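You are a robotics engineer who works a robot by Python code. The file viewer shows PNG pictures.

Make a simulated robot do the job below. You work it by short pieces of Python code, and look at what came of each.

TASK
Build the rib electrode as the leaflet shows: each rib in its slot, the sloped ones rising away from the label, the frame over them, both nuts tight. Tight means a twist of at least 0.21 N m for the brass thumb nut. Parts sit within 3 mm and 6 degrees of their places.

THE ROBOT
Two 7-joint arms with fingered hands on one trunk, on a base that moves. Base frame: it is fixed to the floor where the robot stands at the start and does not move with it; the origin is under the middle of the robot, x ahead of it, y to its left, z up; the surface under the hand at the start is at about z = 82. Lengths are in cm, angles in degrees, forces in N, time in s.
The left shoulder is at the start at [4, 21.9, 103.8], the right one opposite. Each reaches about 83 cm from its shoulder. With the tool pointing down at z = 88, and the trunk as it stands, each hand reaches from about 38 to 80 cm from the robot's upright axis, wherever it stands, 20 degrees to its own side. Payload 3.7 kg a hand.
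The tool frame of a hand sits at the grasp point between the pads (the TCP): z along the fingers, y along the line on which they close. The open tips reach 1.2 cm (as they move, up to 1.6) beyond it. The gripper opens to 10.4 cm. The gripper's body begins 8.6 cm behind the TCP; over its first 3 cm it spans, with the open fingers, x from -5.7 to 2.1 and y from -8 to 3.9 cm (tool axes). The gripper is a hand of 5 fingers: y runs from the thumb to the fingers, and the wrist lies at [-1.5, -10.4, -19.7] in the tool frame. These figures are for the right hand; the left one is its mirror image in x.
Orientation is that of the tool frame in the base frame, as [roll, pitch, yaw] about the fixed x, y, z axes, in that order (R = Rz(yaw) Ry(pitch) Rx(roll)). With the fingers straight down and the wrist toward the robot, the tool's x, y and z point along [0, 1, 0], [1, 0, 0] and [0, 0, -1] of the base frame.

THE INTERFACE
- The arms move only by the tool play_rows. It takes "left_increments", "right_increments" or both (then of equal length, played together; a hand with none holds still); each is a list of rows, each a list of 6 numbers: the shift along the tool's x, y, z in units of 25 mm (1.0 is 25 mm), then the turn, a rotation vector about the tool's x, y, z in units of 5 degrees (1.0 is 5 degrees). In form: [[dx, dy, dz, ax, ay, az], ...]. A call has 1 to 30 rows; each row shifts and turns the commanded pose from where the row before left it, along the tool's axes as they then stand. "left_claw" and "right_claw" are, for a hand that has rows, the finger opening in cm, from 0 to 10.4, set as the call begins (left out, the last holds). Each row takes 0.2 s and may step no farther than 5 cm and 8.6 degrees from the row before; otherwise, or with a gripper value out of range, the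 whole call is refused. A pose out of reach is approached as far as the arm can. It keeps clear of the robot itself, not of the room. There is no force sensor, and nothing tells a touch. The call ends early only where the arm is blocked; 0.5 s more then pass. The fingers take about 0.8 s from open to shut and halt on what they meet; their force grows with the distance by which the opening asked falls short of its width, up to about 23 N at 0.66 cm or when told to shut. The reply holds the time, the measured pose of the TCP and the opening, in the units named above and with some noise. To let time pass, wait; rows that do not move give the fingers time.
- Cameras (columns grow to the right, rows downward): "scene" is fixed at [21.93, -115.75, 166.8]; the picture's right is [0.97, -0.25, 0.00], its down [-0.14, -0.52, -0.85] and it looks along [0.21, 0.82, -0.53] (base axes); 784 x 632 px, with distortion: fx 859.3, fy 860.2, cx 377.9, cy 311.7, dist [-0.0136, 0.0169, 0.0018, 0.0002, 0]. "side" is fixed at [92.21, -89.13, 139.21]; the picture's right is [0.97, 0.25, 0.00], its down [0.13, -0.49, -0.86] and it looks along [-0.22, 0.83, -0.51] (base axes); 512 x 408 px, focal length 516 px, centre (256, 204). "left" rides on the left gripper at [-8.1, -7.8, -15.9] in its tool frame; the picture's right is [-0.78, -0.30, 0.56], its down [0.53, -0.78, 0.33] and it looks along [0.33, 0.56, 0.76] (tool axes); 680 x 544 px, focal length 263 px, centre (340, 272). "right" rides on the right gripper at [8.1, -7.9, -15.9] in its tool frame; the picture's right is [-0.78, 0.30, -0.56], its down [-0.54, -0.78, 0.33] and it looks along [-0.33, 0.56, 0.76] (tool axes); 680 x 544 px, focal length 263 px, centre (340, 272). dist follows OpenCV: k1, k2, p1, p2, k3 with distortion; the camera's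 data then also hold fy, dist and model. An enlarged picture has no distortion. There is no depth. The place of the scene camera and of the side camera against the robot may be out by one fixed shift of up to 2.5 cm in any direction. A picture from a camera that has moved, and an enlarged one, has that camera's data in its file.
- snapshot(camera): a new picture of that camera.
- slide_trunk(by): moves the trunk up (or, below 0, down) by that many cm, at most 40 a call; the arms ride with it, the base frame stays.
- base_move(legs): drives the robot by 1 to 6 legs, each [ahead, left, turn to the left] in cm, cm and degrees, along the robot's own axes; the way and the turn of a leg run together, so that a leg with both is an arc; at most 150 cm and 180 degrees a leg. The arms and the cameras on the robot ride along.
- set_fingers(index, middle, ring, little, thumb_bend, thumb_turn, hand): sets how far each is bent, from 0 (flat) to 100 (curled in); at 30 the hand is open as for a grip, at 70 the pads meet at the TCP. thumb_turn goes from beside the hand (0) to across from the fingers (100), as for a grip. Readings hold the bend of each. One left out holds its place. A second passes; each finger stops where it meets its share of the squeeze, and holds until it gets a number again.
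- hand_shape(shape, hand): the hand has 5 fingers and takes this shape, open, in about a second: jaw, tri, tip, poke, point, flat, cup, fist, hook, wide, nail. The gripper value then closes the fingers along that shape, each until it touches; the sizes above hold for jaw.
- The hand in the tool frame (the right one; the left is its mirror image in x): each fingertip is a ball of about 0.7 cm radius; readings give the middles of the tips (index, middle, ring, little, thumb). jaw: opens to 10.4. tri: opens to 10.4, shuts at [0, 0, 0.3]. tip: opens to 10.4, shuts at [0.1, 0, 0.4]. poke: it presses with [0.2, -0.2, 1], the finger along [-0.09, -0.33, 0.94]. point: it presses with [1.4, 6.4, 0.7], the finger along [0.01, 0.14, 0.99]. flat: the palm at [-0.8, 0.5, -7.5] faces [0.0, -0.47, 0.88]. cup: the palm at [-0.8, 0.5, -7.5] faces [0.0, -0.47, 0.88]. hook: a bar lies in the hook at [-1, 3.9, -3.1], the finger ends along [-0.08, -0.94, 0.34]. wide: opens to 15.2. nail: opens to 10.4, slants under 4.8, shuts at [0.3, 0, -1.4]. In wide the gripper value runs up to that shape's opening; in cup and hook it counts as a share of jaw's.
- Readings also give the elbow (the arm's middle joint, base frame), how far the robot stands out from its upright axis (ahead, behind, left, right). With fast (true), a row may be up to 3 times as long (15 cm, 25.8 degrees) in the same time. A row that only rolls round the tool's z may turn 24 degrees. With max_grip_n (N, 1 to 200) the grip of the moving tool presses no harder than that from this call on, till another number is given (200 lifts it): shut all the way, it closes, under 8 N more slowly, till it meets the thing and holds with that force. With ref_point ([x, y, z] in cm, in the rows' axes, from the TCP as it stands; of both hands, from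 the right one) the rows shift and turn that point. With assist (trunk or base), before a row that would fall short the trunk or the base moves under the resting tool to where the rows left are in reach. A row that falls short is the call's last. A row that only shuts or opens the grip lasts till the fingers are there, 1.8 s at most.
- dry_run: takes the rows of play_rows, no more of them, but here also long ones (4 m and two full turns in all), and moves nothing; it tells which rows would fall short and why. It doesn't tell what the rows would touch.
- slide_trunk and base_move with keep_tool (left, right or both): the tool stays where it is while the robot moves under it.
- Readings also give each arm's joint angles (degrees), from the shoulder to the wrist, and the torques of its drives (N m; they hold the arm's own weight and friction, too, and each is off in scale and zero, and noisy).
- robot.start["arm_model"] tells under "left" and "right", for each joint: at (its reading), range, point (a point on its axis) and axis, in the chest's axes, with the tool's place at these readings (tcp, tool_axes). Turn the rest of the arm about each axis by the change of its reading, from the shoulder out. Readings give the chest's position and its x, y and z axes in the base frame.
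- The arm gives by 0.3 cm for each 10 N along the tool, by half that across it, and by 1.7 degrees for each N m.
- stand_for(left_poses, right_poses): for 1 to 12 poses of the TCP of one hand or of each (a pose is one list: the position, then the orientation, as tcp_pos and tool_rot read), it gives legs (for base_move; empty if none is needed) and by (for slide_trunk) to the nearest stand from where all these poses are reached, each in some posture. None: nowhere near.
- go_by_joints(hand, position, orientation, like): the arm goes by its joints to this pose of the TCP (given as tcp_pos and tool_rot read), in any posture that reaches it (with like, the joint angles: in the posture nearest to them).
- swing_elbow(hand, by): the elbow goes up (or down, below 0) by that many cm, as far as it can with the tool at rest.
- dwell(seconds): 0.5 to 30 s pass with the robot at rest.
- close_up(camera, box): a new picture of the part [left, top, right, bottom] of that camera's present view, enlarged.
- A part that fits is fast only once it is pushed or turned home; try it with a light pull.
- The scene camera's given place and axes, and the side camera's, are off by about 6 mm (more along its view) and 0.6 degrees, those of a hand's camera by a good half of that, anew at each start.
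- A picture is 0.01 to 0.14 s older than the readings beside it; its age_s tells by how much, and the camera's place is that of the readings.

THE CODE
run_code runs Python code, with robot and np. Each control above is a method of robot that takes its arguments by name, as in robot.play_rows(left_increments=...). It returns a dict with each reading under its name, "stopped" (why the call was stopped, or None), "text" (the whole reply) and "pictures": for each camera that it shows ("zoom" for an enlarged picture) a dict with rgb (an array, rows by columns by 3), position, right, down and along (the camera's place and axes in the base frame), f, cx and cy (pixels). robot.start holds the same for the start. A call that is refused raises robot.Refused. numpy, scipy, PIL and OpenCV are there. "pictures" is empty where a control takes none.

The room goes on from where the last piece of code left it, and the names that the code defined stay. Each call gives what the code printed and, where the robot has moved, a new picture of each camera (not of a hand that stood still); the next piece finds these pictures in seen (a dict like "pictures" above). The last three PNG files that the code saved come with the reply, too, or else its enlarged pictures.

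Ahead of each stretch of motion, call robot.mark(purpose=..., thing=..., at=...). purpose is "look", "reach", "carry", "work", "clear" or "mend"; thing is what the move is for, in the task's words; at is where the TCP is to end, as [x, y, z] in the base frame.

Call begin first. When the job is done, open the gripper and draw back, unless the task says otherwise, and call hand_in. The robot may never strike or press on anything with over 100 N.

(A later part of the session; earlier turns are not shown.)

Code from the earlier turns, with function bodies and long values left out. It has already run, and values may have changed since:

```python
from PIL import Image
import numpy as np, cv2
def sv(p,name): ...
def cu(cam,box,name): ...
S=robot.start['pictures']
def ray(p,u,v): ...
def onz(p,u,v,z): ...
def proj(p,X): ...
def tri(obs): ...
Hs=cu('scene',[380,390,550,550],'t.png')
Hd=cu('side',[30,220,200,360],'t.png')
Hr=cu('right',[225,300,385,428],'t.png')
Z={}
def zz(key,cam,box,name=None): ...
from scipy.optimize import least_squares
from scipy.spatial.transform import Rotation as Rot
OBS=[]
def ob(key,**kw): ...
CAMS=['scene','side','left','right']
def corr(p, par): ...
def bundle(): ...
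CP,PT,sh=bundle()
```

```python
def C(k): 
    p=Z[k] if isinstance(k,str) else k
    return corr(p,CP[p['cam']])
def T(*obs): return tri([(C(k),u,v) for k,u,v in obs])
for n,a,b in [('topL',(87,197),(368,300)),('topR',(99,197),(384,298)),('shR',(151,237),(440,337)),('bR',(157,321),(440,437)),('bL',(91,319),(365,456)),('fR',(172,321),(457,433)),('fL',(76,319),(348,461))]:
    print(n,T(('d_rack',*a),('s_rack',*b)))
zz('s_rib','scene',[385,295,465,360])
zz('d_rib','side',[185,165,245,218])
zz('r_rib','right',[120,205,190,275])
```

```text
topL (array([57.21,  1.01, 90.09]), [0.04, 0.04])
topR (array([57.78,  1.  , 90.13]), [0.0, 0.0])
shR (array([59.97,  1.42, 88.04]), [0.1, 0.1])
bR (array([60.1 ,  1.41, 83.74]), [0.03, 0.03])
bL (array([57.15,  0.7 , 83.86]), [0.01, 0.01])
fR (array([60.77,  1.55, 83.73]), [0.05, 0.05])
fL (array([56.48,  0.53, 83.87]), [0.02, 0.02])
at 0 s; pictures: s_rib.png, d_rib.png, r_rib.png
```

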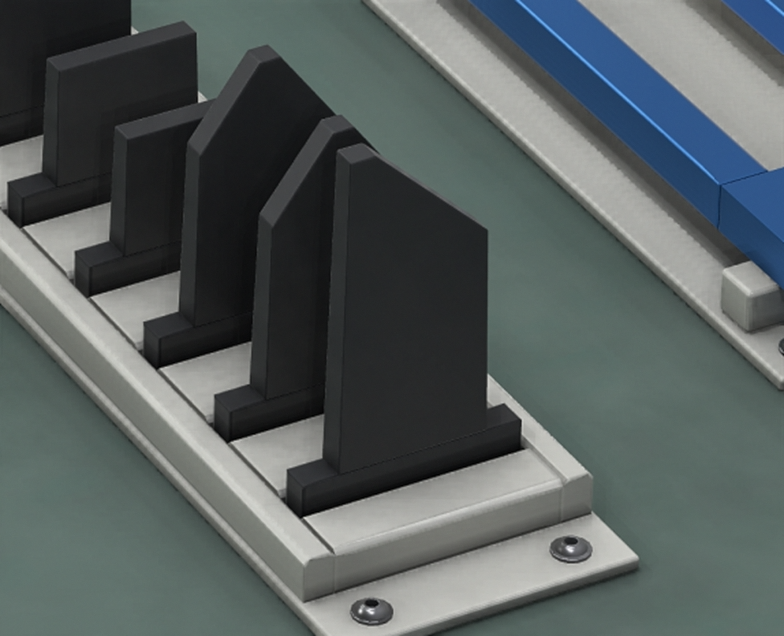

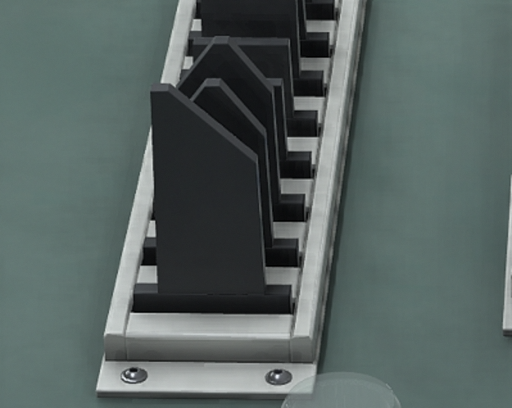

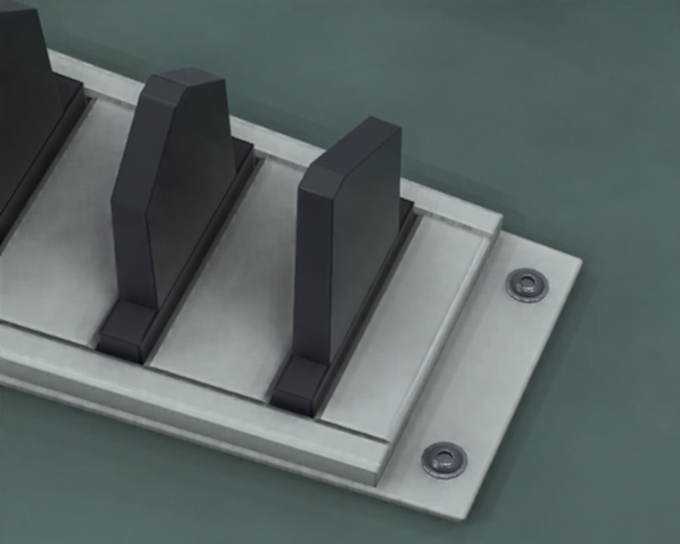

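```python
from scipy.spatial import ConvexHull
from scipy import ndimage
def prism(poly,b0,b1):
    n=len(poly); V=np.array([[a,b0,z] for a,z in poly]+[[a,b1,z] for a,z in poly],float)
    E=[(i,(i+1)%n) for i in range(n)]+[(n+i,n+(i+1)%n) for i in range(n)]+([(i,n+i) for i in range(n)] if n<9 else [(0,n),(1,n+1)])
    return V,E
def box(a0,a1,b0,b1,z0,z1): return prism([(a0,z0),(a1,z0),(a1,z1),(a0,z1)],b0,b1)
def Rz(d): return Rot.from_euler('z',d,degrees=True).as_matrix()
def place(parts,R,t): return [(V@R.T+t,E) for V,E in parts]
G=dict(w=3.0,t=.6,fl=4.4,ft=.8,fh=1.4,hs=6.3,hs2=4.2,tf=.55,hg=5.0,hg2=3.3,gf=.5,hr=3.9,hf=2.5)
def rib(kind,g=None):
    # origin: middle of the foot's top
    g=g or G; w=g['w']/2
    if kind=='S': poly=[(-w,0),(w,0),(w,g['hs']),(w-g['tf'],g['hs']),(-w,g['hs2'])]
    if kind=='G': poly=[(-w,0),(w,0),(w,g['hg2']),(g['gf']/2,g['hg']),(-g['gf']/2,g['hg']),(-w,g['hg2'])]
    if kind=='R': poly=[(-w,0),(w,0)]+[(w*np.cos(a),g['hr']-w+w*np.sin(a)) for a in np.linspace(0,np.pi,11)]
    if kind=='F': poly=[(-w,0),(w,0),(w,g['hf']),(-w,g['hf'])]
    return [prism(poly,-g['t']/2,g['t']/2),box(-g['fl']/2,g['fl']/2,-g['ft']/2,g['ft']/2,-g['fh'],0)]
def samples(parts,step=.25):
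    out=[]
    for pi,(V,E) in enumerate(parts):
        for i,j in E:
            L=np.linalg.norm(V[i]-V[j]); n=max(1,int(L/step))
            for s in (np.arange(n)+.5)/n: out.append((pi,i,j,s))
    return np.array(out)
def spts(parts,sm):
    off=np.cumsum([0]+[len(V) for V,E in parts]); A=np.vstack([V for V,E in parts])
    i=(off[sm[:,0].astype(int)]+sm[:,1]).astype(int); j=(off[sm[:,0].astype(int)]+sm[:,2]).astype(int)
    return A[i]+(A[j]-A[i])*sm[:,3:4],A[j]-A[i]
def visible(P,o,parts):
    vis=np.ones(len(P),bool); D=o-P; D/=np.linalg.norm(D,axis=1)[:,None]
    for V,E in parts:
        eq=ConvexHull(V).equations; n=eq[:,:3]; d=eq[:,3]+0.012
        a=P@n.T+d; b=D@n.T
        with np.errstate(divide='ignore',invalid='ignore'): t=-a/b
        lo=np.where(b<-1e-9,t,-np.inf).max(1); hi=np.where(b>1e-9,t,np.inf).min(1)
        par=((np.abs(b)<=1e-9)&(a>0)).any(1)
        vis&=~((np.maximum(lo,0)<hi)&~par)
    return vis
def overlay(p,parts,name,occ=[],gain=1.0,pts=[],col=(255,0,0)):
    im=(255*(p['rgb']/255.)**(1/gain)).astype(np.uint8).copy()
    if parts:
        sm=samples(parts,.08); P,_=spts(parts,sm); v=visible(P,p['position'],parts+occ)
        for u,w in proj(p,P[v]):
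            if 0<=u<im.shape[1]-.5 and 0<=w<im.shape[0]-.5: im[int(round(w)),int(round(u))]=col
    for X in pts:
        u,w=proj(p,X); cv2.drawMarker(im,(int(round(u)),int(round(w))),(0,255,255),cv2.MARKER_CROSS,9,1)
    Image.fromarray(im).save(name)
def gray(p):
    if '_g' not in p: p['_g']=ndimage.gaussian_filter(np.sqrt(p['rgb'].astype(float)+4),(1,1,0))
    return p['_g']
def edgefit(model,x0,sig,pics,occ=None,rs=(8,5,3,2),thr=.06,masks=None,verbose=True,step=.25):
    x=np.array(x0,float); x0=x.copy(); sig=np.array(sig,float)
    for r in rs:
        parts=model(x); sm=samples(parts,step); P,D=spts(parts,sm); M=[]
        oc=occ(x) if callable(occ) else (occ or [])
        for ip,p in enumerate(pics):
            g=gray(p); H,W=g.shape[:2]
            v=visible(P,p['position'],parts+oc); uv=proj(p,P); tn=proj(p,P+D*1e-3)-uv; tn/=np.linalg.norm(tn,axis=1)[:,None]+1e-12
            nr=np.c_[-tn[:,1],tn[:,0]]
            v&=(uv[:,0]>r+3)&(uv[:,0]<W-r-4)&(uv[:,1]>r+3)&(uv[:,1]<H-r-4)
            if masks and masks[ip] is not None: v&=masks[ip](uv,P)
            idx=np.where(v)[0]
            if not len(idx): continue
            s=np.arange(-r-.5,r+.75,.5); prof=0
            for k in (-2,0,2):
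                q=uv[idx,None,:]+nr[idx,None,:]*s[None,:,None]+k*tn[idx,None,:]
                prof=prof+np.stack([ndimage.map_coordinates(g[...,c],[q[...,1],q[...,0]],order=1) for c in range(3)],-1)/3
            gr=np.linalg.norm(prof[:,2:]-prof[:,:-2],axis=-1); ss=s[1:-1]
            b=(np.sqrt(gr)*np.exp(-.5*(ss/(r*1.0))**2)*np.c_[np.zeros(len(gr)),(gr[:,1:-1]>=gr[:,2:])&(gr[:,1:-1]>=gr[:,:-2]),np.zeros(len(gr))]).argmax(1)
            ok=(b>0)&(gr[np.arange(len(b)),b]>thr); idx=idx[ok]; b=b[ok]; gr=gr[ok]; ar=np.arange(len(b))
            y0,y1,y2=gr[ar,b-1],gr[ar,b],gr[ar,b+1]; o=ss[b]+.5*.5*(y0-y2)/(y0-2*y1+y2-1e-9)
            M.append((p,idx,uv[idx]+nr[idx]*o[:,None],nr[idx]))
        def res(x):
            P,_=spts(model(x),sm)
            return np.concatenate([((proj(p,P[i])-q)*n).sum(1) for p,i,q,n in M]+[(x-x0)/sig])
        s=least_squares(res,x,loss='cauchy',f_scale=max(1,r/3),x_scale=sig); x=s.x
    if verbose: print('edgefit n',[len(m[1]) for m in M],'med',round(float(np.median(np.abs(s.fun[:-len(x)]))),2))
    return x
KIND='SGGFFSRSR'; FLIP=[180,0,0,0,0,0,0,0,0]
gk=['w','t','fl','ft','hs','hs2','tf','hg','hg2','gf','hr','hf']
def rackmodel(x):
    g=dict(G); g.update(zip(gk,x[5:])); g['fh']=.55
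    R=Rz(x[3]); parts=[]
    for i,k in enumerate(KIND): parts+=place(rib(k,g),Rz(x[3]+FLIP[i]),x[:3]+R@[0,i*x[4],0])
    return parts
x0=np.r_[58.55,1.4,83.8,13.5,2.6,[G[k] for k in gk]]
overlay(C('s_rack'),rackmodel(x0),'a.png',gain=1.6); overlay(C('l_rack1'),rackmodel(x0),'b.png',gain=1.6); overlay(C('r_rack2'),rackmodel(x0),'c.png',gain=1.6)
```

```text
at 0 s; pictures: a.png, b.png, c.png
```

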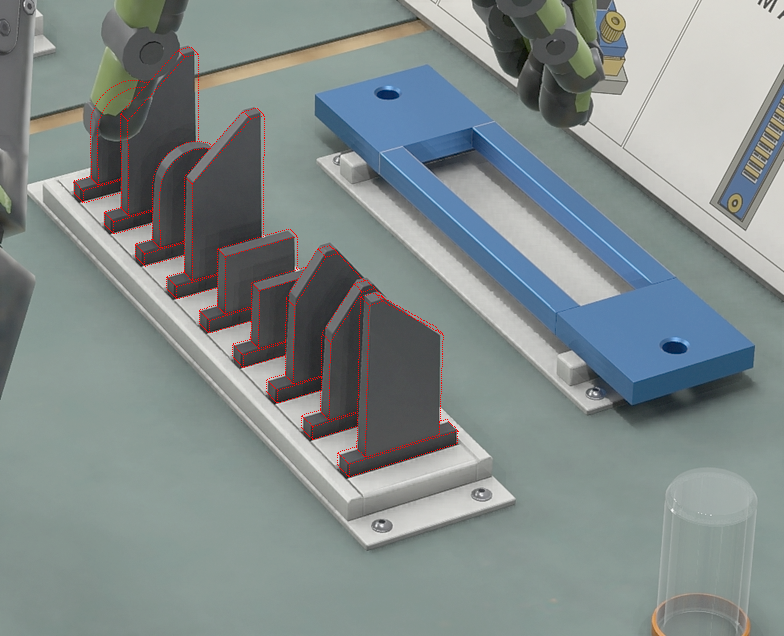

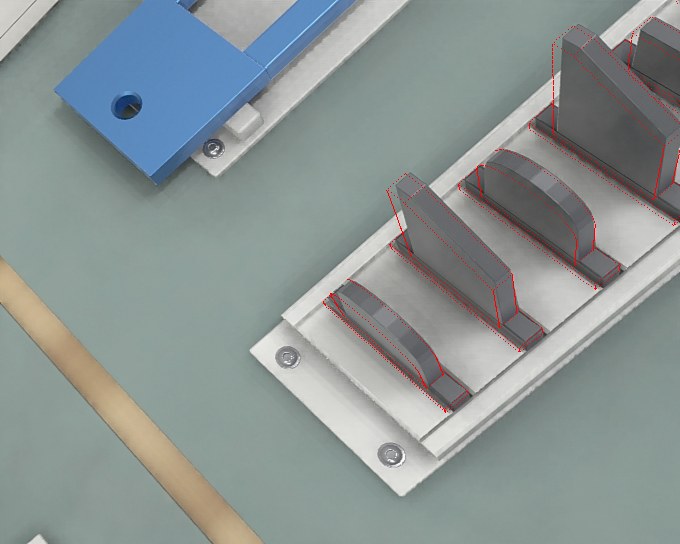

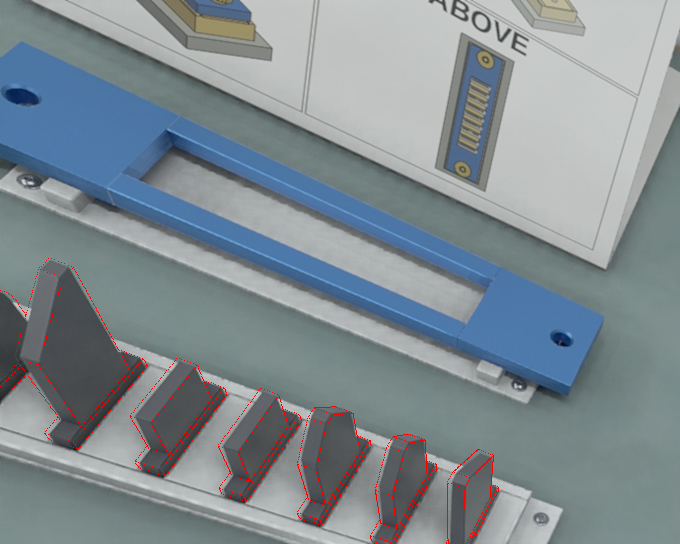

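```python
pics=[C(k) for k in ['s_rack','s_rib','d_rack','d_rib','r_rack','r_rib','r_rack2','l_rack1','l_rack2']]
xr=edgefit(rackmodel,x0,[.3,.3,.3,1,.05]+[.2]*len(gk),pics,rs=(7,5,3,2,2))
print(np.round(xr[:5],3),{k:round(v,3) for k,v in zip(gk,xr[5:])})
overlay(C('s_rib'),rackmodel(xr),'a.png',gain=1.6); overlay(C('l_rack1'),rackmodel(xr),'b.png',gain=1.6)
zz('Hs2','scene',[405,420,495,493],'c.png')
```

```text
edgefit n [722, 404, 736, 499, 414, 282, 725, 406, 340] med 0.58
[58.54  1.3  83.82 13.62  2.6 ] {'w': np.float64(2.924), 't': np.float64(0.482), 'fl': np.float64(4.385), 'ft': np.float64(0.727), 'hs': np.float64(6.437), 'hs2': np.float64(4.172), 'tf': np.float64(0.54), 'hg': np.float64(5.21), 'hg2': np.float64(3.529), 'gf': np.float64(0.402), 'hr': np.float64(3.931), 'hf': np.float64(2.517)}
at 0 s; pictures: a.png, b.png, c.png
```

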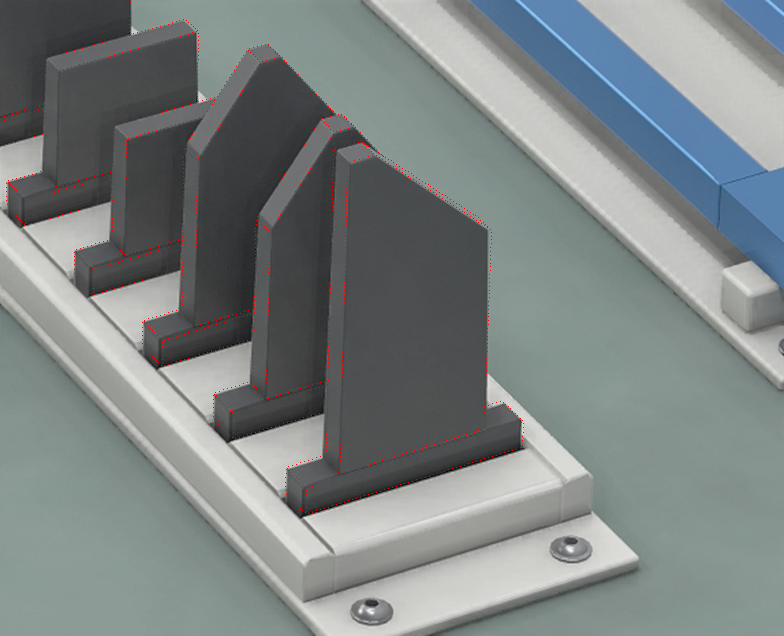

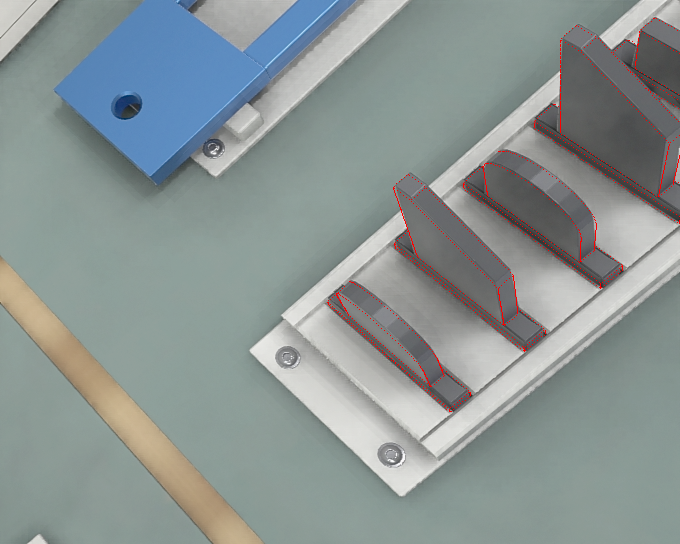

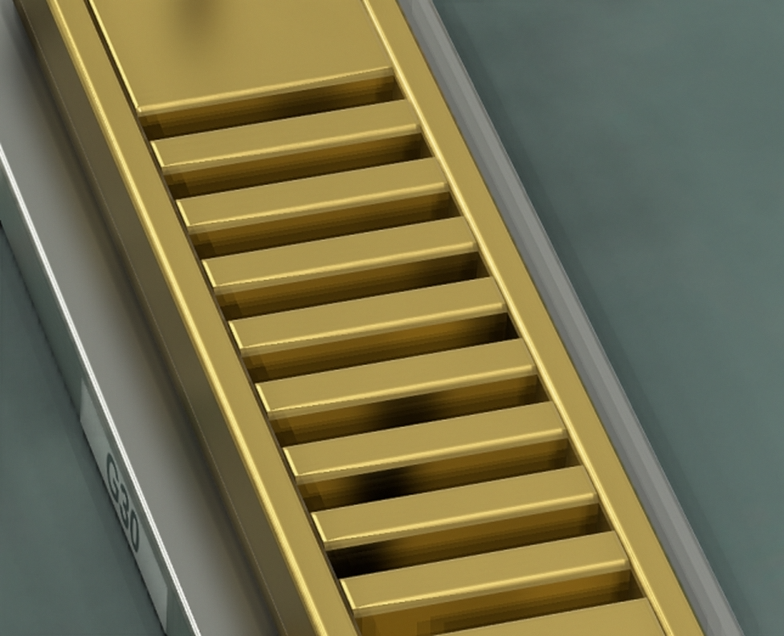

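```python
G.update(zip(gk,xr[5:])); G['fh']=1.4
def cyl(r,z0,z1,n=16,c=(0,0)):
    a=np.arange(n)*2*np.pi/n
    V=np.array([[c[0]+r*np.cos(t),c[1]+r*np.sin(t),z] for z in (z0,z1) for t in a])
    return V,[(i,(i+1)%n) for i in range(n)]+[(n+i,n+(i+1)%n) for i in range(n)]
def topbox(a0,a1,b0,b1,z0,z1):
    V,E=box(a0,a1,b0,b1,z0,z1); return V,[(i,j) for i,j in E if V[i,2]==z1 and V[j,2]==z1]
def holder(x):
    cx,cy,cz,yaw,pitch,sw,sl,W,L,H,sd,sh_=x
    P=[]
    for s in(-1,1): 
        P.append(box(min(s*sl/2,s*W/2),max(s*sl/2,s*W/2),-L/2,L/2,-H,0))
        e=4*pitch+sw/2
        P.append(topbox(-sl/2,sl/2,min(s*e,s*L/2),max(s*e,s*L/2),-H,0))
        V,E=cyl(.3,0,sh_,c=(0,s*sd/2)); P.append((V,E[16:]))
    for i in range(-4,4): P.append(topbox(-sl/2,sl/2,i*pitch+sw/2,(i+1)*pitch-sw/2,-H,0))
    return place(P,Rz(yaw),np.array([cx,cy,cz]))
zz('Hd2','side',[80,245,160,309],'t.png'); zz('Hr2','right',[265,325,335,381],'t.png')
h0=np.array([52.6,-29.55,85.2,-.1,1.35,.8,4.6,5.8,23.8,1.8,20.77,2.3])
mr=lambda k:(lambda uv,P:P[:,1]>-29.5)
hp=[C(k) for k in['Hs','Hs2','Hd','Hd2','Hr','Hr2']]
xh=edgefit(holder,h0,[.3,.3,.3,1,.05,.1,.2,.2,.3,.2,.2,.2],hp,rs=(7,5,3,2,2),masks=[None]*4+[mr(0)]*2)
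print(np.round(xh,3))
overlay(C('Hs2'),holder(xh),'a.png'); overlay(C('Hd2'),holder(xh),'b.png'); overlay(C('Hr2'),holder(xh),'c.png')
```

```text
edgefit n [894, 472, 787, 521, 404, 204] med 0.6
[ 52.57 -29.6   85.27  -0.44   1.33   0.81   4.58   5.71  23.79   1.74  20.74   2.26]
at 0 s; pictures: a.png, b.png, c.png
```

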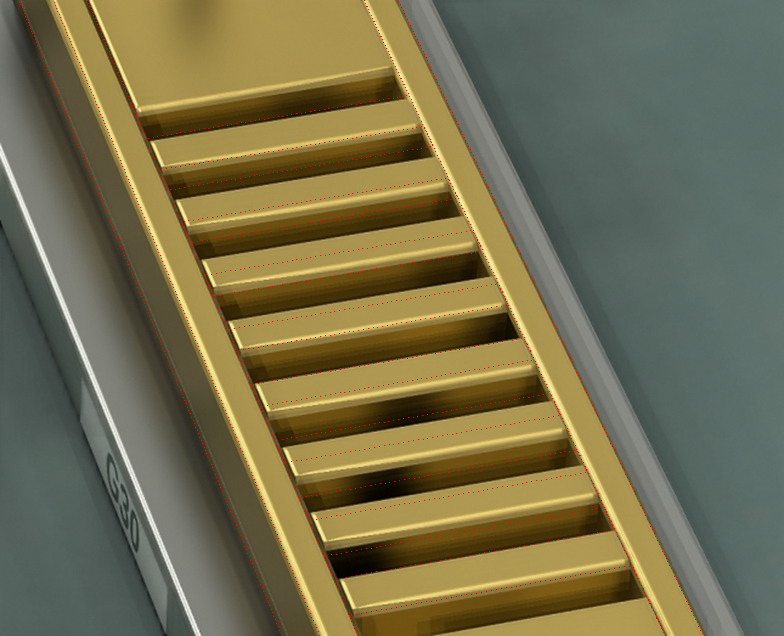

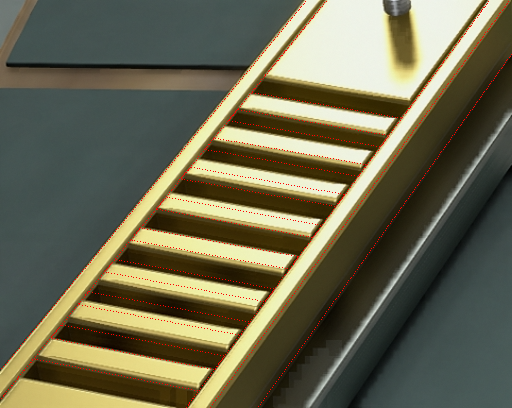

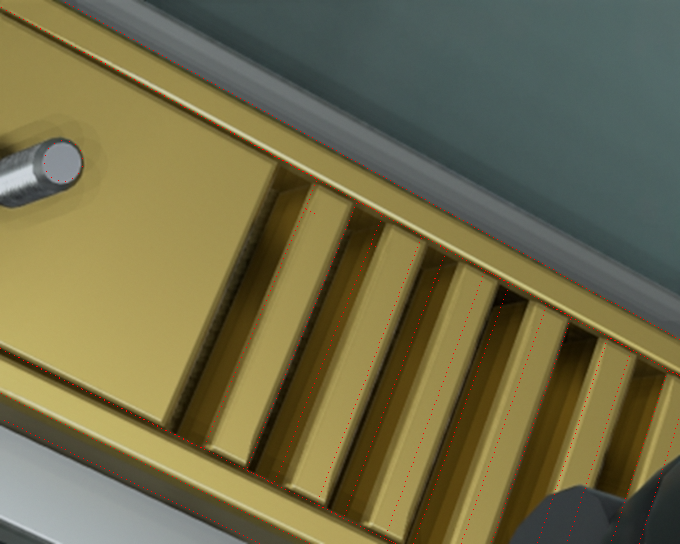

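```python
h0=xh.copy(); h0[4]=1.41; h0[1]=-29.58; h0[2]=85.2
xh=edgefit(holder,h0,[.3,.3,.3,1,.05,.1,.2,.2,.3,.2,.2,.2],hp,rs=(7,5,3,2,2),masks=[None]*4+[mr(0)]*2)
print(np.round(xh,3))
overlay(C('Hs2'),holder(xh),'a.png'); overlay(C('Hr2'),holder(xh),'b.png')
def frame0(W,L,H,ww,wl,sd,hr=.45):
    P=[]
    for s in(-1,1):
        P.append(box(-W/2,W/2,min(s*wl/2,s*L/2),max(s*wl/2,s*L/2),-H,0))
        P.append(box(min(s*ww/2,s*W/2),max(s*ww/2,s*W/2),-wl/2,wl/2,-H,0))
        V,E=cyl(hr,-H+.02,0,c=(0,s*sd/2)); P.append((V,E[16:]))
    return P
def frame(x): return place(frame0(*x[4:]),Rz(x[3]),x[:3])
f0=np.array([67.3,14.1,84.28,13.7,5.2,23.2,1.0,3.2,12.8,20.7,.5])
fp=[C(k) for k in ['s_rack','d_rack','r_rack','r_rack2','l_rack1','l_rack2']]
xf=edgefit(frame,f0,[.3,.3,.3,1,.2,.2,.2,.2,.4,.2,.1],fp,rs=(8,5,3,2,2)); print(np.round(xf,3))
overlay(C('s_rack'),frame(xf),'c.png')
```

```text
edgefit n [950, 613, 952, 606, 469, 348] med 0.47
[ 52.6  -29.59  85.27  -0.29   1.51   0.77   4.54   5.68  23.8    1.77  20.73   2.26]
edgefit n [591, 553, 267, 553, 168, 155] med 0.39
[67.32 14.13 84.25 13.52  5.2  23.22  0.92  3.15 12.94 20.67  0.44]
at 0 s; pictures: a.png, b.png, c.png
```

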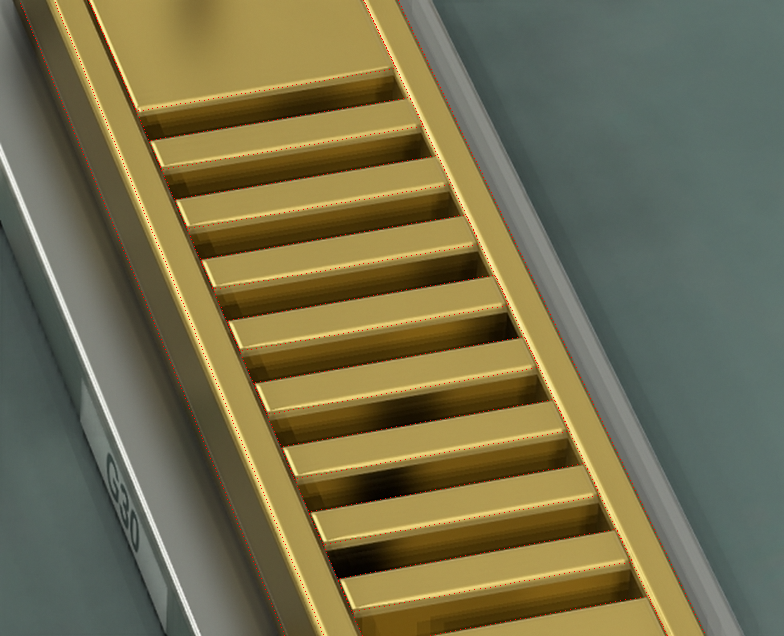

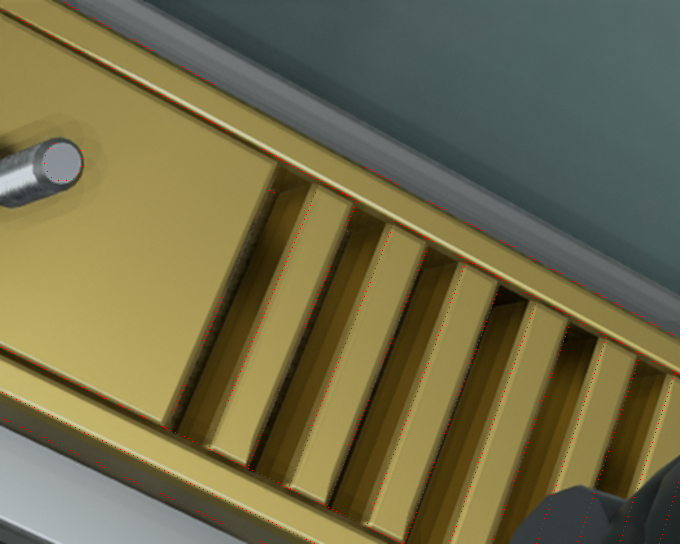

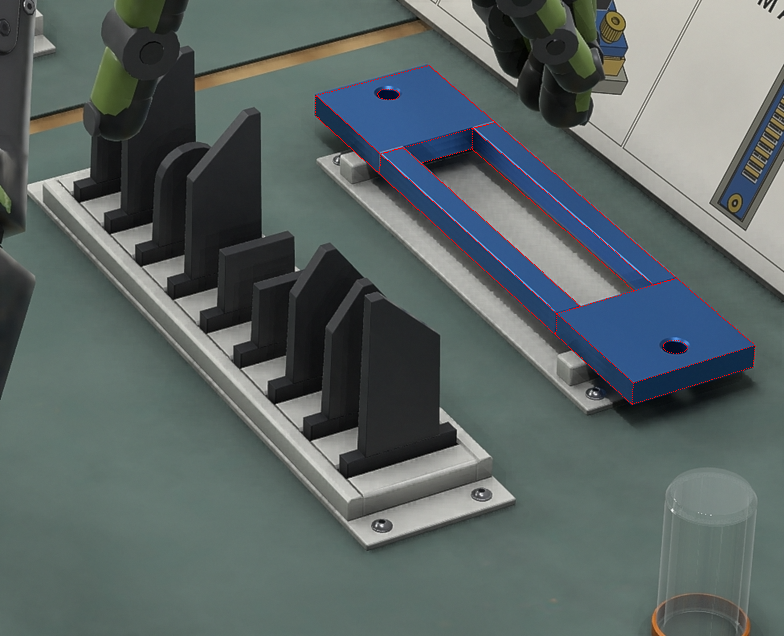

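```python
AM=robot.start['arm_model']
def fk(hand,q,full=False):
    m=AM[hand]; R=np.eye(3); t=np.zeros(3); pts=[];axs=[]
    for i in range(7):
        a=np.array(m['axis'][i]); a=a/np.linalg.norm(a); p=np.array(m['point'][i])
        pts.append(R@p+t); axs.append(R@a)
        Ri=Rot.from_rotvec(a*np.radians(q[i]-m['at'][i])).as_matrix()
        t=R@(p-Ri@p)+t; R=R@Ri
    P=R@np.array(m['tcp'])+t; Rt=R@np.array(m['tool_axes']).T
    return (P,Rt,np.array(pts),np.array(axs)) if full else (P,Rt)
def ik(hand,P,R,q0,chest=(0.2,0.08,103.68),head=0,it=60):
    Rb=Rz(head); P=Rb.T@(np.array(P)-chest); R=Rb.T@R
    rg=np.array(AM[hand]['range']); q=np.array(q0,float); mid=rg.mean(1); hw=(rg[:,1]-rg[:,0])/2
    for k in range(it):
        p,r,pts,ax=fk(hand,q,True)
        e=np.r_[(P-p)/20,Rot.from_matrix(R@r.T).as_rotvec()]
        J=np.vstack([np.cross(ax,p-pts).T/20,ax.T])
        Ji=J.T@np.linalg.inv(J@J.T+1e-3*np.eye(6))
        u=(q-mid)/hw; nu=-0.5*u**7*(k<it-8)
        dq=Ji@e+(np.eye(7)-Ji@J)@nu
        dq*=min(1,.4/np.abs(dq).max()); q=np.clip(q+np.degrees(dq),rg[:,0]+1,rg[:,1]-1)
    p,r,pts,ax=fk(hand,q,True)
    return q,np.linalg.norm(P-p),np.degrees(Rot.from_matrix(R@r.T).magnitude()),Rb@pts[3]+chest
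def Rdown(yaw,tilt=0,side=0):
    # yaw: heading of tool y in the base; tilt about tool x, side about tool y
    return Rz(yaw)@np.array([[0,1,0],[1,0,0],[0,0,-1.]])@Rot.from_euler('x',tilt,degrees=True).as_matrix()@Rot.from_euler('y',side,degrees=True).as_matrix()
qR=robot.start['right_joint angles']
for nm,P in [('rack0',[58.5,1.3,88]),('hold',[52.6,-29.6,88])]:
  for sg in(1,-1):
    q=qR
    for yw in range(0,181,15):
        q,e,ea,el=ik('right',P,Rdown(sg*yw),q)
        print(nm,sg*yw,np.round(q),round(e,1),round(ea,1),np.round(el))
        if e>1 or ea>3: break
```

```text
rack0 0 [ 103.   11. -102.   80. -112.   71. -105.] 0.0 0.0 [ 35. -26. 110.]
rack0 15 [ 102.   15. -100.   82. -109.   63. -122.] 0.0 0.0 [ 35. -28. 110.]
rack0 30 [ 101.   18.  -99.   80. -101.   55. -142.] 0.0 0.0 [ 34. -30. 109.]
rack0 45 [  96.   19.  -93.   76.  -92.   55. -166.] 0.0 0.0 [ 34. -30. 107.]
rack0 60 [  88.   17.  -78.   69.  -90.   63. -171.] 1.3 19.4 [ 35. -29. 103.]
rack0 0 [ 103.   11. -102.   80. -112.   71. -105.] 0.0 0.0 [ 35. -26. 110.]
rack0 -15 [ 105.    6. -104.   76. -110.   78.  -92.] 0.0 0.0 [ 35. -23. 111.]
rack0 -30 [ 106.    0. -107.   69. -106.   85.  -80.] 0.0 0.0 [ 35. -20. 112.]
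rack0 -45 [ 106.   -6. -109.   60. -101.   92.  -72.] 0.0 0.0 [ 34. -17. 112.]
rack0 -60 [ 104.  -12. -110.   47.  -97.   99.  -65.] 0.0 0.0 [ 34. -13. 110.]
rack0 -75 [  99.  -21. -109.   27.  -99.  106.  -63.] 0.0 0.0 [ 33.  -9. 108.]
rack0 -90 [ 100.  -19. -109.   27.  -94.  113.  -50.] 2.9 1.8 [ 33. -10. 108.]
hold 0 [  97.   64.  -92.  107. -112.   67. -132.] 0.0 0.0 [ 19. -50. 106.]
hold 15 [  99.   66.  -94.  104. -101.   59. -153.] 0.0 0.0 [ 19. -50. 106.]
hold 30 [  90.   66.  -82.   98.  -91.   61. -171.] 0.4 6.1 [ 19. -50. 104.]
hold 0 [  97.   64.  -92.  107. -112.   67. -132.] 0.0 0.0 [ 19. -50. 106.]
hold -15 [ 100.   61.  -96.  109. -118.   75. -113.] 0.0 0.0 [ 21. -49. 107.]
hold -30 [ 105.   56. -101.  108. -119.   83.  -96.] 0.0 0.0 [ 23. -47. 108.]
hold -45 [ 109.   50. -108.  105. -116.   90.  -81.] 0.0 0.0 [ 25. -45. 110.]
hold -60 [ 112.   44. -114.  100. -110.   95.  -67.] 0.0 0.0 [ 26. -43. 112.]
hold -75 [ 114.   38. -118.   94. -102.   98.  -55.] 0.0 0.0 [ 28. -40. 114.]
hold -90 [ 115.   33. -122.   86.  -93.  102.  -45.] 0.0 0.0 [ 29. -38. 114.]
hold -105 [ 115.   28. -125.   78.  -85.  105.  -36.] 0.0 0.0 [ 31. -36. 115.]
hold -120 [ 113.   25. -127.   68.  -77.  108.  -28.] 0.0 0.0 [ 32. -34. 114.]
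hold -135 [ 111.   22. -128.   59.  -69.  112.  -20.] 0.0 0.0 [ 32. -32. 113.]
hold -150 [ 109.   20. -130.   50.  -61.  114.  -11.] 0.4 1.0 [ 33. -31. 112.]
hold -165 [ 107.   19. -131.   41.  -54.  114.   -2.] 1.4 3.7 [ 34. -31. 111.]
at 0 s; pictures: none, as the robot has not moved
```

```python
sc=C('Sscene'); sd=C('Sside')
print('edge',[onz(sc,u,v,82.15) for u,v in [(205,260),(240,310),(335,447),(440,590),(147,117)]])
print('legs',[onz(sc,u,v,0) for u,v in [(272,543),(205,340)]])
print('base',[onz(sc,u,v,z) for z in (20,28) for u,v in [(258,600),(200,552),(130,545)]])
print('back edge',[onz(sd,u,v,82.15) for u,v in [(440,285),(483,395),(385,175)]])
n2=cu('side',[405,345,465,393],'t.png'); n2['cam']='side'; Z['n2']=n2
n1=cu('side',[234,110,274,142],'a.png'); n1['cam']='side'; Z['n1']=n1
n1s=cu('scene',[337,212,377,244],'b.png'); n1s['cam']='scene'; Z['n1s']=n1s
print('nut2',onz(C('n2'),209,220,84.1),onz(C('n2'),291,235,84.1))
print('glass',onz(sc,488,380,82.15),T(('Sscene',489,352),('Sside',226,220)))
print('leaflet',T(('Sscene',599,168),('Sside',381,92)),T(('Sscene',460,98),('Sside',336,4)))
for ch in [(0,0,103.7),(0,0,113),(0,0,123),(5,-8,123),(5,0,123)]:
    q=qR
    for yw in list(range(0,-301,-15)):
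        q,e,ea,el=ik('right',[52.6,-29.6,88],Rdown(yw),q,chest=ch)
        if e>.3 or ea>1: break
        last=(yw,np.round(q),np.round(el))
    print(ch,last)
```

```text
edge [array([23.75, 42.43, 82.15]), array([28.65, 21.63, 82.15]), array([ 38.25, -19.68,  82.15]), array([ 45.56, -48.36,  82.15]), array([ 13.77, 131.67,  82.15])]
legs [array([31.22, 39.98,  0.  ]), array([ 21.41, 136.42,   0.  ])]
base [array([25.1 ,  6.74, 20.  ]), array([14.2 , 22.82, 20.  ]), array([-0.93, 28.7 , 20.  ]), array([24.92,  0.16, 28.  ]), array([14.62, 15.37, 28.  ]), array([ 0.31, 20.93, 28.  ])]
back edge [array([106.02, -12.9 ,  82.15]), array([110.64, -35.75,  82.15]), array([94.91, 27.27, 82.15])]
nut2 [103.3 -35.1  84.1] [104.58 -35.09  84.1 ]
glass [65.8  -9.83 82.15] (array([65.8 , -9.37, 87.27]), [0.15, 0.15])
leaflet (array([ 91.59,  10.15, 108.39]), [0.0, 0.0]) (array([ 77.14,  39.77, 115.77]), [3.47, 3.47])
(0, 0, 103.7) (-135, array([ 111.,   22., -128.,   58.,  -69.,  112.,  -20.]), array([ 32., -32., 113.]))
(0, 0, 113) (-300, array([ 83.,  61., -89.,  83., -67.,  56., 133.]), array([ 21., -49., 111.]))
(0, 0, 123) (-165, array([  79.,   14., -110.,   23.,  -77.,  108.,   -7.]), array([ 34., -28., 116.]))
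(5, -8, 123) (-300, array([ 66.,  58., -86.,  96., -86.,  42., 149.]), array([ 26., -56., 116.]))
(5, 0, 123) (-300, array([ 65.,  65., -85.,  90., -72.,  45., 130.]), array([ 23., -50., 117.]))
at 0 s; pictures: t.png, a.png, b.png
```

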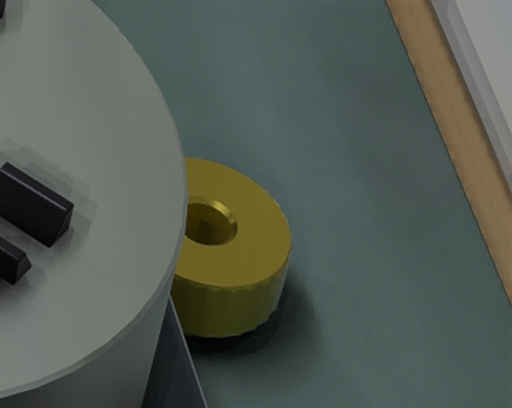

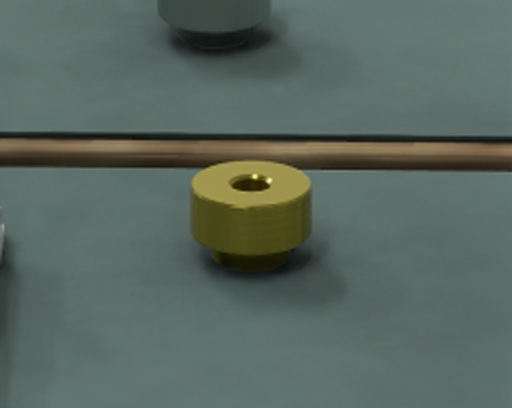

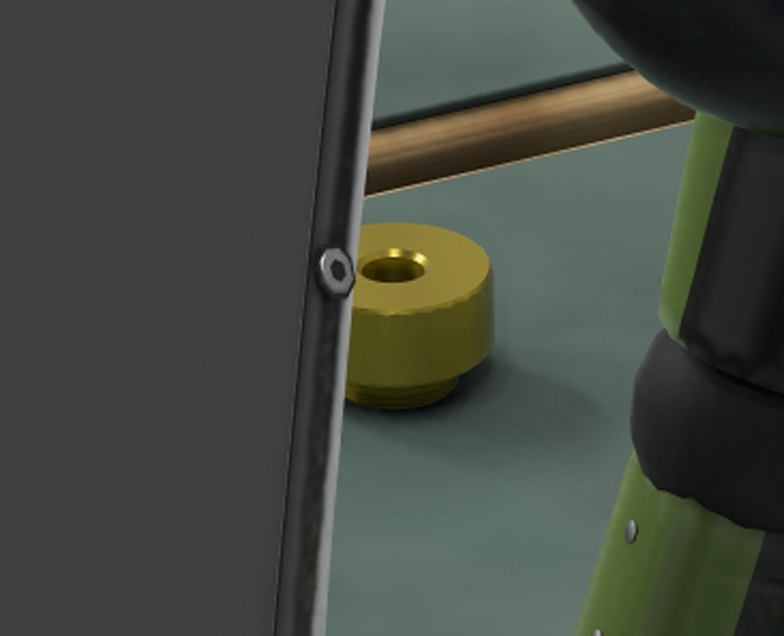

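```python
print('nut1',T(('n1',251.5,182.5),('n1s',394,267)))
RK=lambda i: xr[:3]+Rz(xr[3])@[0,i*xr[4],0]
for ch in [(6,0,113),(8,3,113),(8,3,117),(9,5,115),(10,4,118)]:
    out=[]
    for nm,P,yw in [('r8',RK(8)+[0,0,2],13.6),('r8up',RK(8)+[0,0,10],13.6),('fr',[67.3,14.1,84.1],13.6),('frup',[67.3,14.1,92],13.6),('h-',[52.6,-36,87],0),('h-up',[52.6,-36,96],0),('nutN',[52.6,-40,88],25)]:
        q,e,ea,el=ik('right',P,Rdown(yw),qR,chest=ch); out.append((nm,int(q[3]),int(q[6]),round(e,1)))
    q=qR; m6=0
    for yw in list(range(0,-181,-15)):
        q,e,ea,el=ik('right',[52.6,-29.6,92],Rdown(yw),q,chest=ch); m6=max(m6,q[5])
    print(ch,out,'max q6',round(m6),round(e,1))
r=robot.snapshot(camera='right'); print(r['text'][:600])
print(np.std([robot.snapshot(camera='right').get('right_tcp_pos',[0]*3)+robot.snapshot(camera='right').get('right_tool_rot',[0]*3) for i in range(6)],0))
```

```text
nut1 (array([56.55, 46.66, 83.93]), [0.0, 0.0])
(6, 0, 113) [('r8', 68, -97, np.float64(0.0)), ('r8up', 70, -100, np.float64(0.0)), ('fr', 42, -124, np.float64(0.0)), ('frup', 46, -126, np.float64(0.0)), ('h-', 114, -134, np.float64(0.0)), ('h-up', 115, -140, np.float64(0.0)), ('nutN', 100, -171, np.float64(1.2))] max q6 109 0.0
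(8, 3, 113) [('r8', 80, -90, np.float64(0.0)), ('r8up', 82, -93, np.float64(0.0)), ('fr', 59, -115, np.float64(0.0)), ('frup', 62, -118, np.float64(0.0)), ('h-', 115, -139, np.float64(0.0)), ('h-up', 116, -146, np.float64(0.0)), ('nutN', 99, -171, np.float64(1.7))] max q6 109 0.0
(8, 3, 117) [('r8', 77, -89, np.float64(0.0)), ('r8up', 81, -92, np.float64(0.0)), ('fr', 55, -114, np.float64(0.0)), ('frup', 61, -116, np.float64(0.0)), ('h-', 113, -135, np.float64(0.0)), ('h-up', 116, -143, np.float64(0.0)), ('nutN', 98, -171, np.float64(1.8))] max q6 106 0.0
(9, 5, 115) [('r8', 85, -86, np.float64(0.0)), ('r8up', 88, -89, np.float64(0.0)), ('fr', 65, -111, np.float64(0.0)), ('frup', 69, -114, np.float64(0.0)), ('h-', 113, -141, np.float64(0.0)), ('h-up', 115, -148, np.float64(0.0)), ('nutN', 97, -171, np.float64(2.1))] max q6 107 0.0
(10, 4, 118) [('r8', 83, -85, np.float64(0.0)), ('r8up', 87, -87, np.float64(0.0)), ('fr', 63, -108, np.float64(0.0)), ('frup', 69, -110, np.float64(0.0)), ('h-', 114, -135, np.float64(0.0)), ('h-up', 118, -143, np.float64(0.0)), ('nutN', 99, -171, np.float64(2.0))] max q6 105 0.0
taken
[0. 0. 0. 0. 0. 0.]
at 0 s; pictures: none, as the robot has not moved
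```

```python
print(np.array([robot.snapshot(camera='right')['pictures']['right']['position'] for i in range(4)]))
LAST={'r':robot.start}
def eul(R): return Rot.from_matrix(R).as_euler('xyz',degrees=True)
def pose(hand,r=None):
    r=r or LAST['r']; return np.array(r[hand+'_tcp_pos'],float),Rot.from_euler('xyz',r[hand+'_tool_rot'],degrees=True).as_matrix()
def show(r,hands=('right',)):
    LAST['r']=r
    for h in hands: print(h,'t',r['time'],r[h+'_tcp_pos'],r[h+'_tool_rot'],'w',r[h+'_grip_width'],'q',r[h+'_joint angles'],'stopped',r['stopped'])
    return r
robot.mark(purpose='reach',thing='sloped rib at the near end of the rack',at=[58.5,1.3,96])
r=show(robot.base_move(legs=[[8,3,0]]))
r=show(robot.slide_trunk(by=13,keep_tool='right'),('right','left'))
r=show(robot.hand_shape(shape='tip',hand='right'))
print(r['text'])
```

```text
[[ 42.21  -9.03 125.51]
 [ 42.21  -9.03 125.51]
 [ 42.21  -9.03 125.51]
 [ 42.21  -9.03 125.51]]
right t 1.7 [58.05, -14.28, 109.6] [-179.8, 0.1, 90.0] w 10.36 q [101.3, 35.1, -54.2, 95.7, -110.1, 111.0, -129.8] stopped None
right t 4.3 [58.3, -14.23, 109.64] [-179.8, 0.0, 90.0] w 10.36 q [85.1, 42.8, -58.3, 111.2, -117.6, 100.4, -122.8] stopped None
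left t 4.3 [60.64, 34.21, 118.36] [-179.9, 0.0, 89.9] w 10.39 q [82.0, 44.3, -31.7, 93.3, 58.5, -111.7, 26.6] stopped None
right t 5.2 [58.28, -14.26, 109.69] [-179.8, 0.0, 90.0] w 9.77 q [85.1, 42.9, -58.2, 111.2, -117.5, 100.5, -122.8] stopped None
time: 5.2
left_tcp_pos: [60.64, 34.07, 118.48]
left_tool_rot: [-179.9, 0.0, 89.9]
left_grip_width: 10.39
left_shape: jaw
left_bend: [30.0, 30.0, 30.0, 30.0, 30.0, 97.0]
left_fingertips: [[-0.61, 5.8, 0.26], [1.13, 5.95, 0.4], [2.74, 5.97, -0.01], [4.37, 5.68, -1.91], [-0.11, -5.88, 0.18]]
left_joint angles: [82.1, 44.2, -31.7, 93.2, 58.5, -111.8, 26.6]
left_joint torques: [13.51, 0.53, 4.74, 1.3, -0.32, 0.68, 0.01]
left_elbow: [35.67, 46.11, 115.36]
right_tcp_pos: [58.28, -14.26, 109.69]
right_tool_rot: [-179.8, 0.0, 90.0]
right_grip_width: 9.77
right_shape: tip
right_bend: [31.0, 92.0, 92.0, 92.0, 30.0, 97.0]
right_fingertips: [[-0.02, 5.84, 0.22], [-0.92, -0.35, -4.6], [-2.5, -0.66, -4.95], [-3.7, -0.9, -5.6], [0.02, -5.93, 0.23]]
right_joint angles: [85.1, 42.9, -58.2, 111.2, -117.5, 100.5, -122.8]
right_joint torques: [14.29, 0.56, 5.88, -0.27, -0.58, -0.48, 0.02]
right_elbow: [36.56, -39.18, 115.57]
trunk travel left (down, up): [-40.5, 6.6]
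robot x, y, heading: [8.27, 2.79, -0.2]
stands out: [60.2, 34.0, 51.1, 49.7]
chest position: [8.41, 3.0, 116.75]
chest axes: [[1.0, 0.0, -0.0025], [0.0, 1.0, -0.0004], [0.0025, 0.0004, 1.0]]
at 5 s; pictures: scene, right, left, side
```

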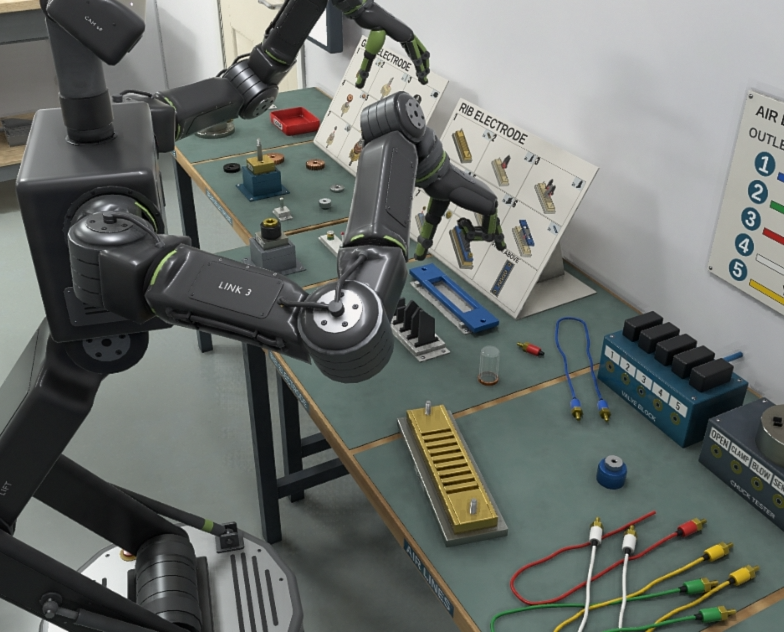

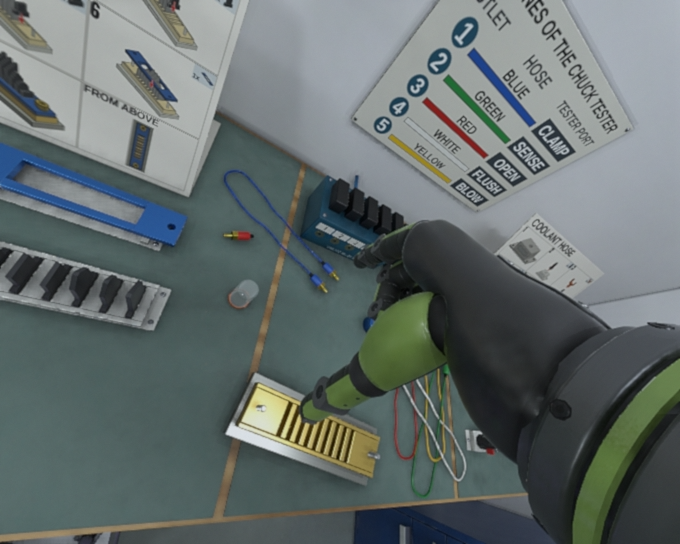

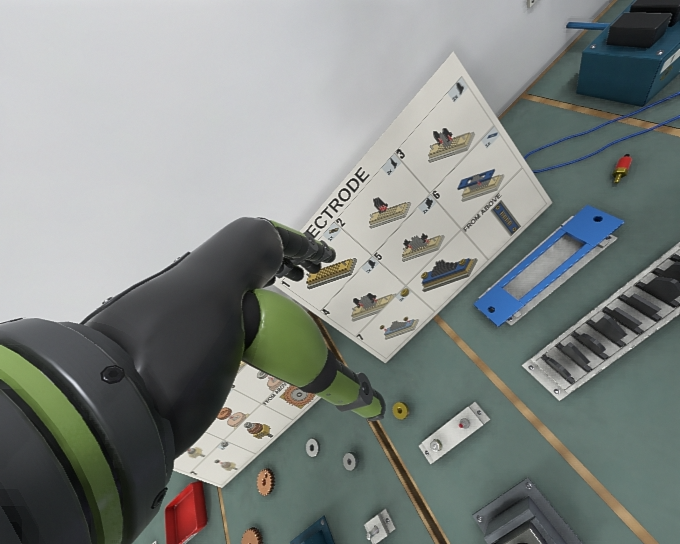

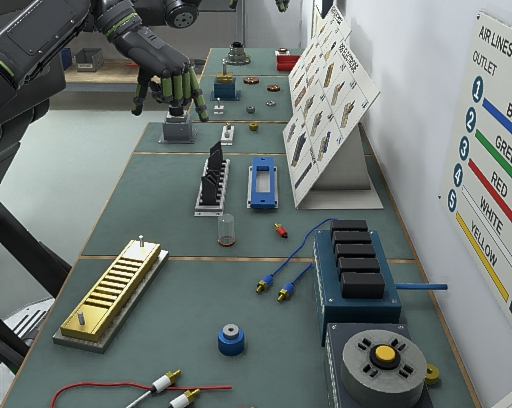

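```python
zz('h1','side',[120,30,230,130],'a.png')
zz('h2','scene',[400,150,520,270],'b.png')
zz('h3','right',[280,200,480,440],'c.png')
```

```text
at 8 s; pictures: a.png, b.png, c.png
```

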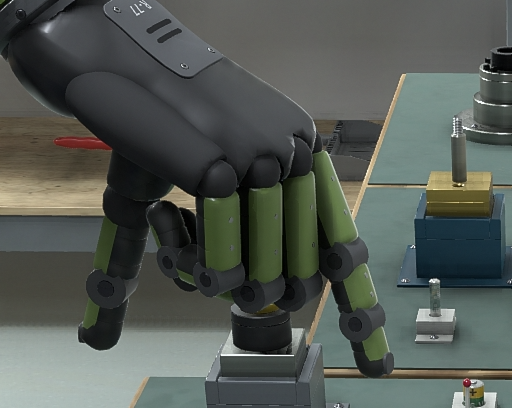

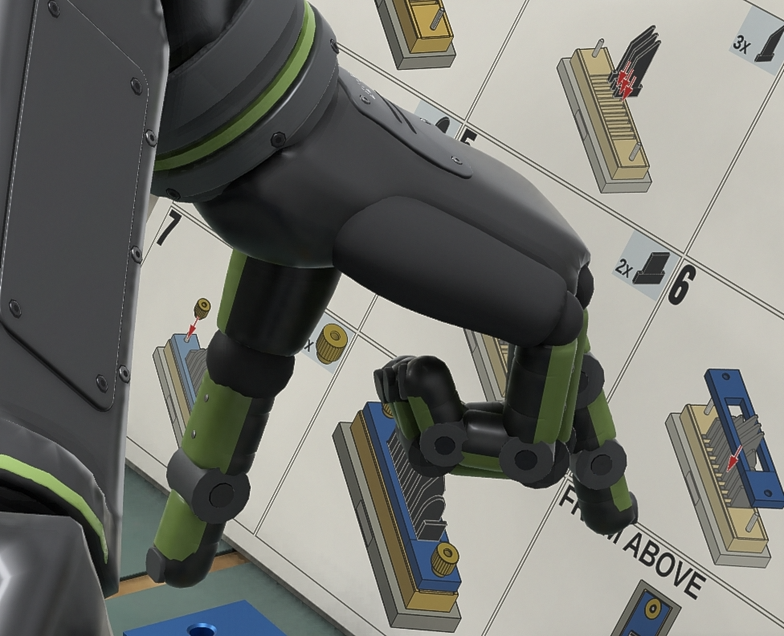

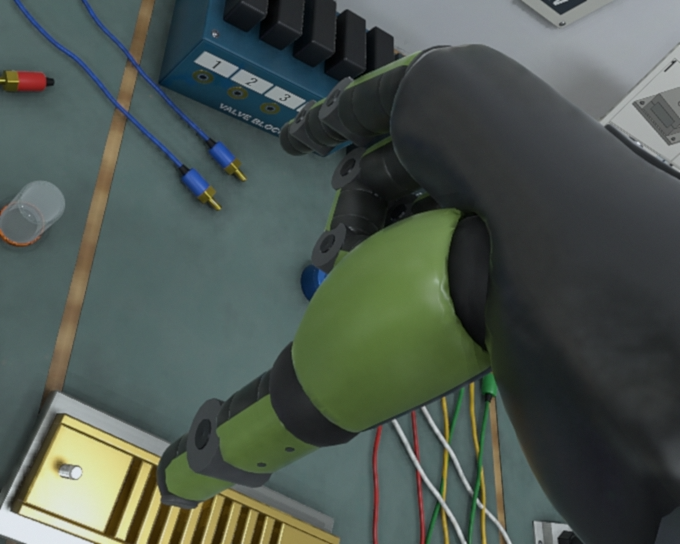

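```python
zz('r2_rack','right',[40,230,180,342],'a.png')
zz('r2_hold','right',[220,365,385,497],'b.png')
zz('l2_rack','left',[470,190,680,410],'t.png')
zz('r2_fr','right',[0,120,200,280],'t.png')
zz('l2_nut','left',[370,380,450,444],'c.png')
overlay(C('r2_rack'),rackmodel(xr),'a.png',gain=1.5); overlay(C('r2_hold'),holder(xh),'b.png')
overlay(C('l2_rack'),rackmodel(xr)+frame(xf),'c.png')
```

```text
at 12 s; pictures: a.png, b.png, c.png
```

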